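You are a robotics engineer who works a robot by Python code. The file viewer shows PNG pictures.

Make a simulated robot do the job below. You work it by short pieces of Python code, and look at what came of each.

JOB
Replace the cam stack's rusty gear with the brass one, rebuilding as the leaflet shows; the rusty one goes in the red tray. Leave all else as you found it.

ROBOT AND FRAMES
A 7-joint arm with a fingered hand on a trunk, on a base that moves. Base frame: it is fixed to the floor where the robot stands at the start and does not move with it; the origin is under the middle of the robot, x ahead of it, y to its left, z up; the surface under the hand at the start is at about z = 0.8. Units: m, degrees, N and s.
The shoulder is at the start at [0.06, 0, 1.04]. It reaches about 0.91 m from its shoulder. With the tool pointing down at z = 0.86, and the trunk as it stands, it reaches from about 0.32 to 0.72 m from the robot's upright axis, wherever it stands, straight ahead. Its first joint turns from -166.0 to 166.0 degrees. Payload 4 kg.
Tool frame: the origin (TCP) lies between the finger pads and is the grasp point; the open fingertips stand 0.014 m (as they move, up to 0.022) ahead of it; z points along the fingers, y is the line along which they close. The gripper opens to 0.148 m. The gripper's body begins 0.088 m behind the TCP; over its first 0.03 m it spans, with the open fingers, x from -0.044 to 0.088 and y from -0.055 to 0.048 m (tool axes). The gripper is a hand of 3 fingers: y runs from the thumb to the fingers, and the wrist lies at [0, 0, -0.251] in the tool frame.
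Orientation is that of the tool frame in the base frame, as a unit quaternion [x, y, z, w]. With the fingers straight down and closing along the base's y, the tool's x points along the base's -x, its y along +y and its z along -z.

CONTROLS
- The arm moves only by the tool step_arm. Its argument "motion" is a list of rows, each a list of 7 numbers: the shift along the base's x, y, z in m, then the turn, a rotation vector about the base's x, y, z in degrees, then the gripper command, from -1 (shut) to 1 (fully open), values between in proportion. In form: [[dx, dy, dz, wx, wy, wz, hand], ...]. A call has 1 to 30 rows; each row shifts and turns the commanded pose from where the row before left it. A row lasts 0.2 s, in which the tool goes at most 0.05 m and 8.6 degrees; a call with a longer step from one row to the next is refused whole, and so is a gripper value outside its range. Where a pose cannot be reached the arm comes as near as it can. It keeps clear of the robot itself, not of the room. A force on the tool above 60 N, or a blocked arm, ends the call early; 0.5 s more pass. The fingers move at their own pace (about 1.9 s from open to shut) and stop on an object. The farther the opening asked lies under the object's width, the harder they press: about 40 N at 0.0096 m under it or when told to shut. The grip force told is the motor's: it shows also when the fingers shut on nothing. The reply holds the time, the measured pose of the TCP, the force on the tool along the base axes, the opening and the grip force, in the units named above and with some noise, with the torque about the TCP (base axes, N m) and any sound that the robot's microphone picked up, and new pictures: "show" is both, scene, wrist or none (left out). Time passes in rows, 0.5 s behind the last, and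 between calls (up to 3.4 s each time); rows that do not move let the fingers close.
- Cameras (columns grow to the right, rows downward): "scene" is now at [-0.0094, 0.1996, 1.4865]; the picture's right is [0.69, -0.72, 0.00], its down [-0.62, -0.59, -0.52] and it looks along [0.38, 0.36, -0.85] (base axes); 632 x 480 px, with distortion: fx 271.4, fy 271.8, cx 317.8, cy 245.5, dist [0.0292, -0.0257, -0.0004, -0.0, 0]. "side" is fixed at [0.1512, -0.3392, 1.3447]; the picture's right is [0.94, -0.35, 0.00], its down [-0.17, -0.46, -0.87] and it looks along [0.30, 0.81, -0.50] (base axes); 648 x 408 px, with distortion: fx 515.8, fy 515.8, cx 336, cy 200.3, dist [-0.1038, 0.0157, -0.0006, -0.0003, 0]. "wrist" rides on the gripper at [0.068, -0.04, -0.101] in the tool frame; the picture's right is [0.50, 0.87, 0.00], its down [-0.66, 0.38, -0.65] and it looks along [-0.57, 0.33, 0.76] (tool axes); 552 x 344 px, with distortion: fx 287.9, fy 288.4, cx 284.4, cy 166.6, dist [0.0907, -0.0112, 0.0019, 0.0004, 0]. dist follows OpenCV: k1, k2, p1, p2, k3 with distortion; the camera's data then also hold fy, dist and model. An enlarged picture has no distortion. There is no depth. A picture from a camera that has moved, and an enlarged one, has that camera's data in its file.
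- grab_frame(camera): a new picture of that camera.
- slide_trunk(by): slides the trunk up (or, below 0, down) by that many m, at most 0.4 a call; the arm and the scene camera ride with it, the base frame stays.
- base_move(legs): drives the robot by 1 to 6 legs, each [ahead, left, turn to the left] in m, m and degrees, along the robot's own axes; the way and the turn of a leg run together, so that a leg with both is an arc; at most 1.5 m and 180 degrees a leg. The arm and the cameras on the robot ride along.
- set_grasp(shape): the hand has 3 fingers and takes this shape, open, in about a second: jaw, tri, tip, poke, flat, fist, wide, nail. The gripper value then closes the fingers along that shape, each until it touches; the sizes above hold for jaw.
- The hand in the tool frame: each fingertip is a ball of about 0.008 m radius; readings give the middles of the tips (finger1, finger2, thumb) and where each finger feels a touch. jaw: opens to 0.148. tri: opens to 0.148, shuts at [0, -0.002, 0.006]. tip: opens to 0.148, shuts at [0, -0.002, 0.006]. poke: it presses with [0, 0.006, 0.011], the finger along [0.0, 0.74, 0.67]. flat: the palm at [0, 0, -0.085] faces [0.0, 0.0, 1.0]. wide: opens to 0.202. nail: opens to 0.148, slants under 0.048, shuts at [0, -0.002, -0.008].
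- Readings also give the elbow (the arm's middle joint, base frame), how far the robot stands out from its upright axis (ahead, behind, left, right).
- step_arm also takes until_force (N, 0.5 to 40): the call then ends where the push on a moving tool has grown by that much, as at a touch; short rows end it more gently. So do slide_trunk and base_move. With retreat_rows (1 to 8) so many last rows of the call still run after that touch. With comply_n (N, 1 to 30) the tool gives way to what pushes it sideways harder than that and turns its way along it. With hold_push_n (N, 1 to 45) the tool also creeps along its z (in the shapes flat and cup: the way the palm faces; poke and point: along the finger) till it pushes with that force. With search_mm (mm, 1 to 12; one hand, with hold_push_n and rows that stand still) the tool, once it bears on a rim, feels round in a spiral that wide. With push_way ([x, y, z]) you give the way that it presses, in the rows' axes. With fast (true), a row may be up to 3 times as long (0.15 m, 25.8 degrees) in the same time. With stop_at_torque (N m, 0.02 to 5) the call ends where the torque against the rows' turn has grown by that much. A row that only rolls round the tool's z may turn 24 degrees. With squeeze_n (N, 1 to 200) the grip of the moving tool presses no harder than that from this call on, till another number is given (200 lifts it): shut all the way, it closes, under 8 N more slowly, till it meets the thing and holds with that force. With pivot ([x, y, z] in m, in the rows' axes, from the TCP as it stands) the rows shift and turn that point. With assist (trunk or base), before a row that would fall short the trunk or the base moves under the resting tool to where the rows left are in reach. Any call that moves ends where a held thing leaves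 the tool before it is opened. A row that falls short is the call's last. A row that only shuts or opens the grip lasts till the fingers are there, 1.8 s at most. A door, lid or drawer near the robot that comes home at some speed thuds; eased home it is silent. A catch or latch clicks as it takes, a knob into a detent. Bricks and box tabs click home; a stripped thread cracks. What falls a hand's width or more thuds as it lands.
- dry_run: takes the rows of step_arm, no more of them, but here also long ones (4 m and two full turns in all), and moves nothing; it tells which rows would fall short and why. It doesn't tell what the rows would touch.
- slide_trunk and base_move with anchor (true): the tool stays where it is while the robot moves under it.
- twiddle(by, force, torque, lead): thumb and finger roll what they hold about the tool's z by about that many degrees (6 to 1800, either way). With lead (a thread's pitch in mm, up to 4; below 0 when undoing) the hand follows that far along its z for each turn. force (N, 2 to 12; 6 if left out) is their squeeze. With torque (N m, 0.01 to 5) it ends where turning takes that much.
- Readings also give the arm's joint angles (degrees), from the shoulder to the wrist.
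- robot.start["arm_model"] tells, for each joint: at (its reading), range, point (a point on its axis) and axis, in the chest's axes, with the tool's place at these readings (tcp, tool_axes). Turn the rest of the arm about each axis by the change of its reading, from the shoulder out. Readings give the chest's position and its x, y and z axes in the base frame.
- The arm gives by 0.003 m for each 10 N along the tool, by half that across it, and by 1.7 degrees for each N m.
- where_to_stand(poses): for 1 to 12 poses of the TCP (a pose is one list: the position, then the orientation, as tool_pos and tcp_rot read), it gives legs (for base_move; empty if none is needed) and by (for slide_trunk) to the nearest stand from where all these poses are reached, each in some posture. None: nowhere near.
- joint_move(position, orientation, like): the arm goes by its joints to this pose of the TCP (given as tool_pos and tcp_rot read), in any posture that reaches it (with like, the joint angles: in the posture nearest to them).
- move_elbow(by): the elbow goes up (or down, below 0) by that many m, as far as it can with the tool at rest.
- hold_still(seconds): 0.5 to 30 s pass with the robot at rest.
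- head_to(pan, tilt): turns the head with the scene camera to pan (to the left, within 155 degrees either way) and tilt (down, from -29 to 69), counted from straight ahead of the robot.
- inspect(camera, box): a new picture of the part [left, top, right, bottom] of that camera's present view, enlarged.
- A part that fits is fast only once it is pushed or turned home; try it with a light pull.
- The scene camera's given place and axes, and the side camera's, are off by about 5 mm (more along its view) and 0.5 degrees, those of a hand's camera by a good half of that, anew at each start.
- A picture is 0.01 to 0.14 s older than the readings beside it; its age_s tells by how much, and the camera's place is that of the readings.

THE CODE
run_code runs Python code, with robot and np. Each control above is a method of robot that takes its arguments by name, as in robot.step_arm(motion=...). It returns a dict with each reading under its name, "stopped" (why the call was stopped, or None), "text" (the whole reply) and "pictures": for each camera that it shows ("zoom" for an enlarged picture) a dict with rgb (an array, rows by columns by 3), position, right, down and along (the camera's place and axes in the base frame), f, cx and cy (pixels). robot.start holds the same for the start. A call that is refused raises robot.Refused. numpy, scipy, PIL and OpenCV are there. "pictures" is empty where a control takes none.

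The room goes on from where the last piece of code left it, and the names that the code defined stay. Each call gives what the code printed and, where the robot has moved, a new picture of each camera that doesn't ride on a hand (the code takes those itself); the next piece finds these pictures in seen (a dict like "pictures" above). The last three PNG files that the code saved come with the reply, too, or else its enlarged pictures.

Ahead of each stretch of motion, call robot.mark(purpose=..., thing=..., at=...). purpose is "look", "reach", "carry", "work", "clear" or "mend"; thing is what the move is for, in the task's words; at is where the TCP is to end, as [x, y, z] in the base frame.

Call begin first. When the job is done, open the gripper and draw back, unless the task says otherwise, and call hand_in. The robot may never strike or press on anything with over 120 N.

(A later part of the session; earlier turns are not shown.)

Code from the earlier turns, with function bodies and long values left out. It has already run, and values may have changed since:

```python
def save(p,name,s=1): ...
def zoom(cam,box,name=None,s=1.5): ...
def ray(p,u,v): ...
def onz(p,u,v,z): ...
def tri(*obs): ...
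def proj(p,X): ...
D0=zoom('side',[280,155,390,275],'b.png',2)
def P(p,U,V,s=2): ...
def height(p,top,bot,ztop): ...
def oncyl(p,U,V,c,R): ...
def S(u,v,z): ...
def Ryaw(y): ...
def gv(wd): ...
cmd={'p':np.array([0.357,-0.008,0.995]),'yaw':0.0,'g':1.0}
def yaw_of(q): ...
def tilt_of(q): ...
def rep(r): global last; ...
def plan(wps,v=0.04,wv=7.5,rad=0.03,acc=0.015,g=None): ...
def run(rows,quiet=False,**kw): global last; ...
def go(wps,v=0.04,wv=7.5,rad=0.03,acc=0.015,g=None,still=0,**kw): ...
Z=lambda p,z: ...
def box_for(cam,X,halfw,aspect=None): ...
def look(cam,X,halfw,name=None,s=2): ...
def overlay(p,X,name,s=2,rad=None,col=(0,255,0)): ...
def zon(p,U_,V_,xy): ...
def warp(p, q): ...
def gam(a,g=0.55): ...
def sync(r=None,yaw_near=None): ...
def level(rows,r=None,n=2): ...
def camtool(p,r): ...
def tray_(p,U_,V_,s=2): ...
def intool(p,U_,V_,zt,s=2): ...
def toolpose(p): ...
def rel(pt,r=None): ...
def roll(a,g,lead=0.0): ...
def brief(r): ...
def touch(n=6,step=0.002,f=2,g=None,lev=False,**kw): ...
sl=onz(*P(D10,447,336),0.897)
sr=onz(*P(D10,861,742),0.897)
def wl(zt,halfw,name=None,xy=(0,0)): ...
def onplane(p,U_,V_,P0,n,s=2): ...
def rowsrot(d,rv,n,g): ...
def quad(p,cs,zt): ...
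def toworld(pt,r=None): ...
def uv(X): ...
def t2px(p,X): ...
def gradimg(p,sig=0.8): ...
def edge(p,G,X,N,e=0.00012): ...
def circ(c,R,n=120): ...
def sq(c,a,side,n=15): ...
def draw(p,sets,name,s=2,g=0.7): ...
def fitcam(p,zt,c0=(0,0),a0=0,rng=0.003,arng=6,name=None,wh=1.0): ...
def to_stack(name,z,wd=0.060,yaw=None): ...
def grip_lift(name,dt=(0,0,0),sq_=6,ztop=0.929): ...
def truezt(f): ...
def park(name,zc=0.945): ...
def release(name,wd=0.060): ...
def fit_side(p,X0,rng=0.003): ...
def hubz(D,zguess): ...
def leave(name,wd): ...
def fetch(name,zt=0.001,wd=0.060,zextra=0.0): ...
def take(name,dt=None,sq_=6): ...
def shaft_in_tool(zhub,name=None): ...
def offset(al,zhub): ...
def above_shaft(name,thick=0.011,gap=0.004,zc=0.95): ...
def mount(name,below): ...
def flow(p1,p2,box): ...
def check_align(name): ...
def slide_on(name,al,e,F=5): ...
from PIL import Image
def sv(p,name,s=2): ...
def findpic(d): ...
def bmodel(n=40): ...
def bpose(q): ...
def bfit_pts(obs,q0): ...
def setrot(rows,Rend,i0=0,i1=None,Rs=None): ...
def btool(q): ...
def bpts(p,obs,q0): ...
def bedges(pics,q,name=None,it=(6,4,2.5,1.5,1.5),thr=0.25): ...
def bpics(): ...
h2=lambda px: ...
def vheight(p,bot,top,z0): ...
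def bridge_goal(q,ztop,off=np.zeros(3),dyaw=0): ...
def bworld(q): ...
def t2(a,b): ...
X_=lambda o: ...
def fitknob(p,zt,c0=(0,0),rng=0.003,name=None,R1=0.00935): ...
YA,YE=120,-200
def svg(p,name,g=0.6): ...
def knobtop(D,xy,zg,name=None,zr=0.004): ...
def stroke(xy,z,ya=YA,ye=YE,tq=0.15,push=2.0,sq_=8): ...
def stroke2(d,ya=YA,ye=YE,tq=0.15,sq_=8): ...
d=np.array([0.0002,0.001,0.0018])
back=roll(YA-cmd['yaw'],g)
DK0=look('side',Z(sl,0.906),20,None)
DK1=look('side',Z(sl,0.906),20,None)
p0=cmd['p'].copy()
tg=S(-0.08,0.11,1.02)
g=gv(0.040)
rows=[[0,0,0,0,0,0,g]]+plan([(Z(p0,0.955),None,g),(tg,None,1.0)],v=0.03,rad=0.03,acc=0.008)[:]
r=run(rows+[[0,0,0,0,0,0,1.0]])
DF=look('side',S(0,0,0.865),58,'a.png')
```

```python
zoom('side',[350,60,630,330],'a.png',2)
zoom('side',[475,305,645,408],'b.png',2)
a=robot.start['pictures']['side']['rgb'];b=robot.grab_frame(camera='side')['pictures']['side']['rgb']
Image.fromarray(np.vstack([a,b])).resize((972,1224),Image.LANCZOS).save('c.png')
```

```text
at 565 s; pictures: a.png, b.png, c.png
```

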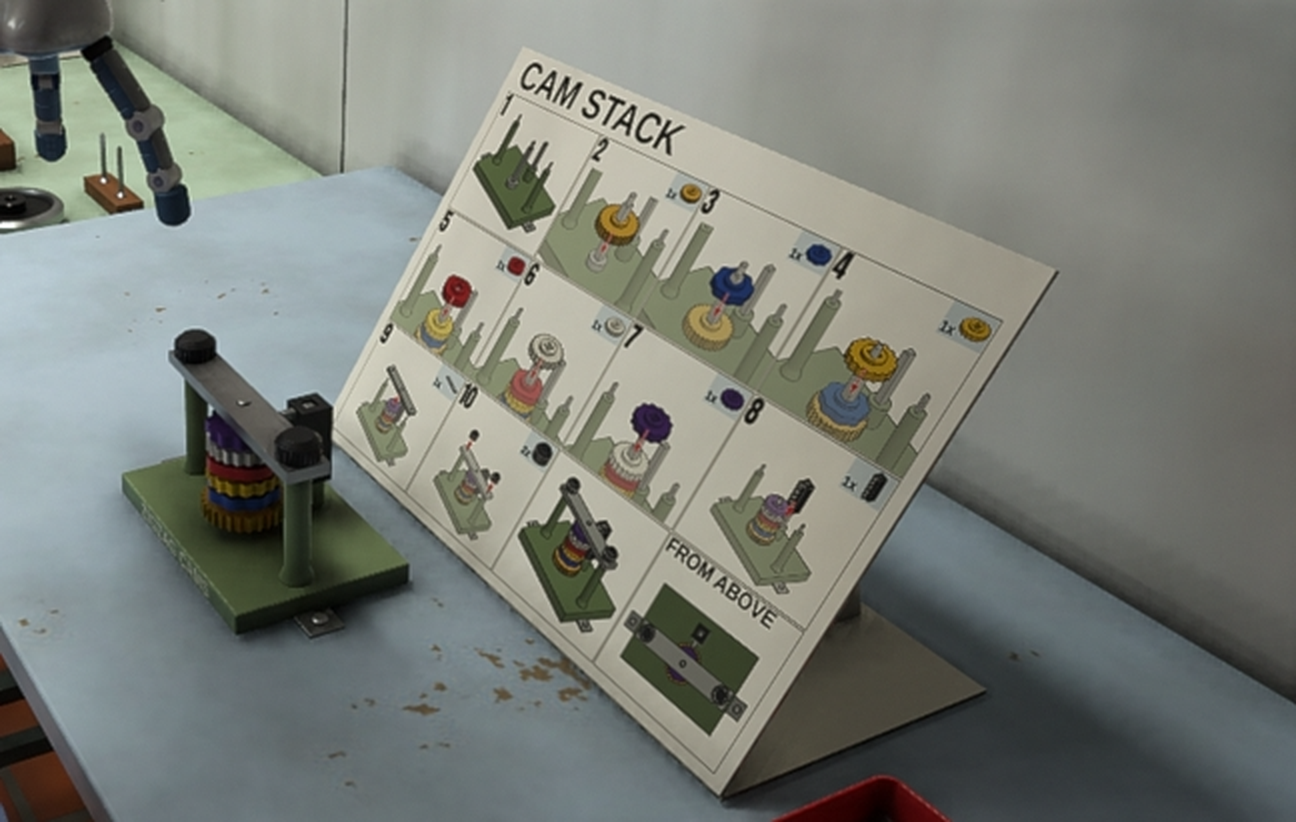

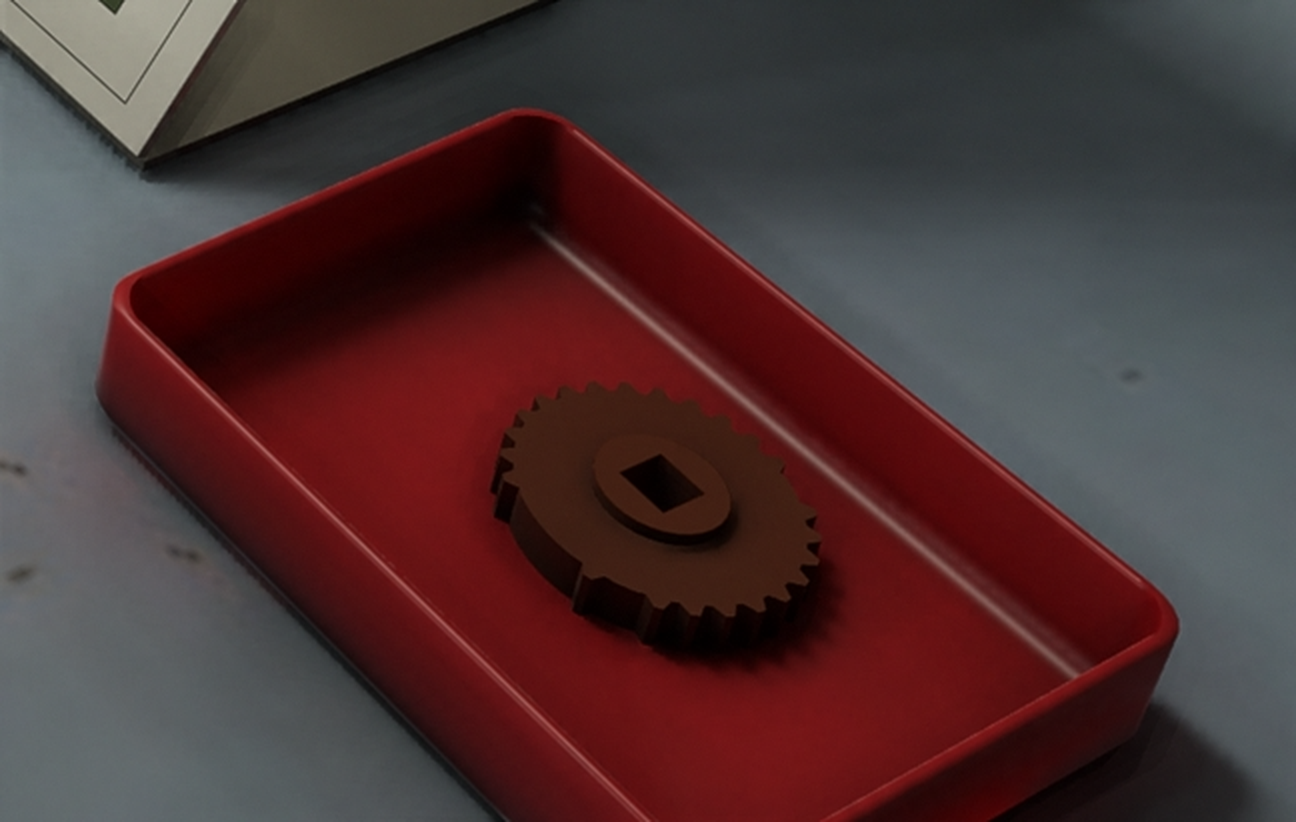

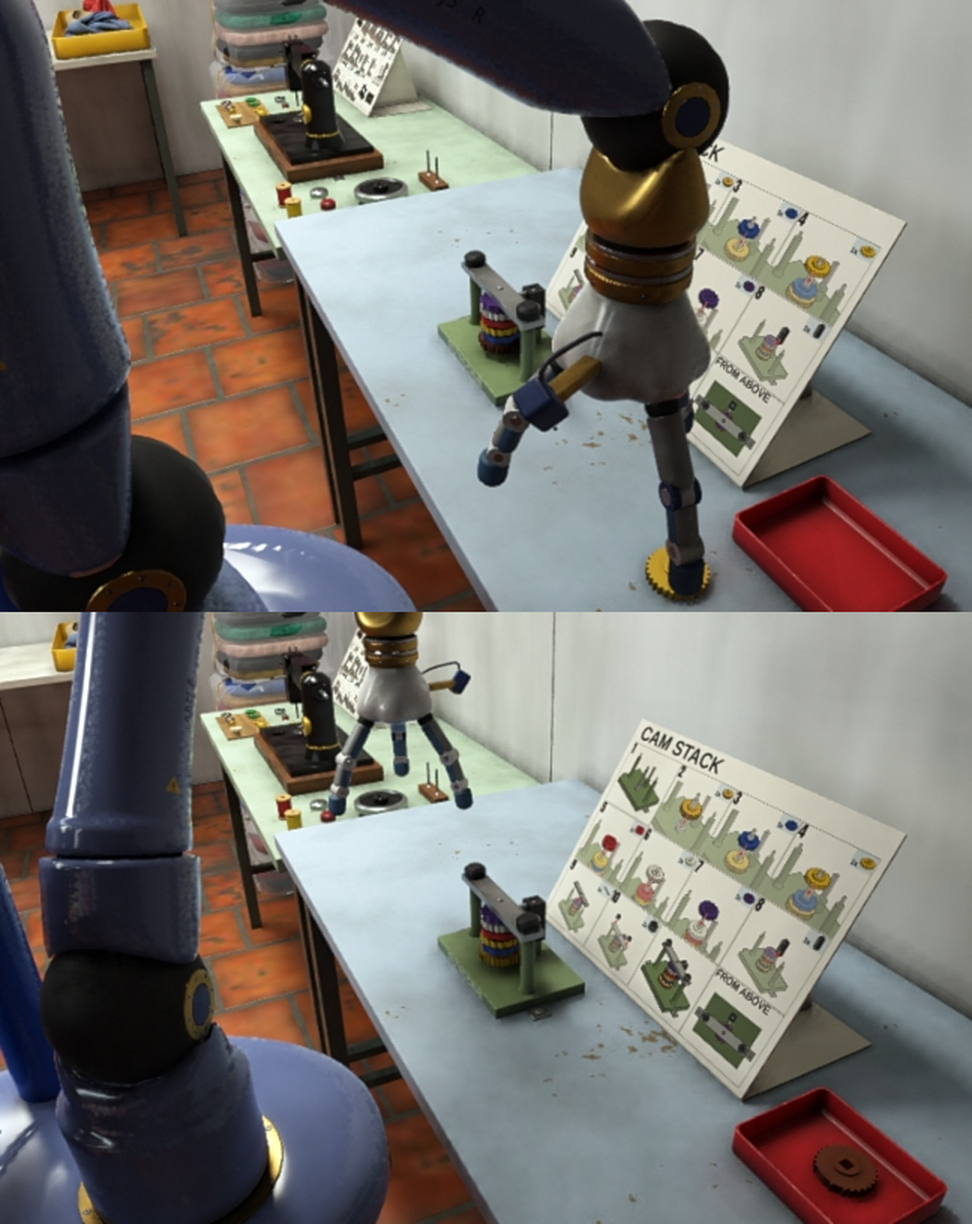

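Request:
hand_in()

```text
Handed in.
```

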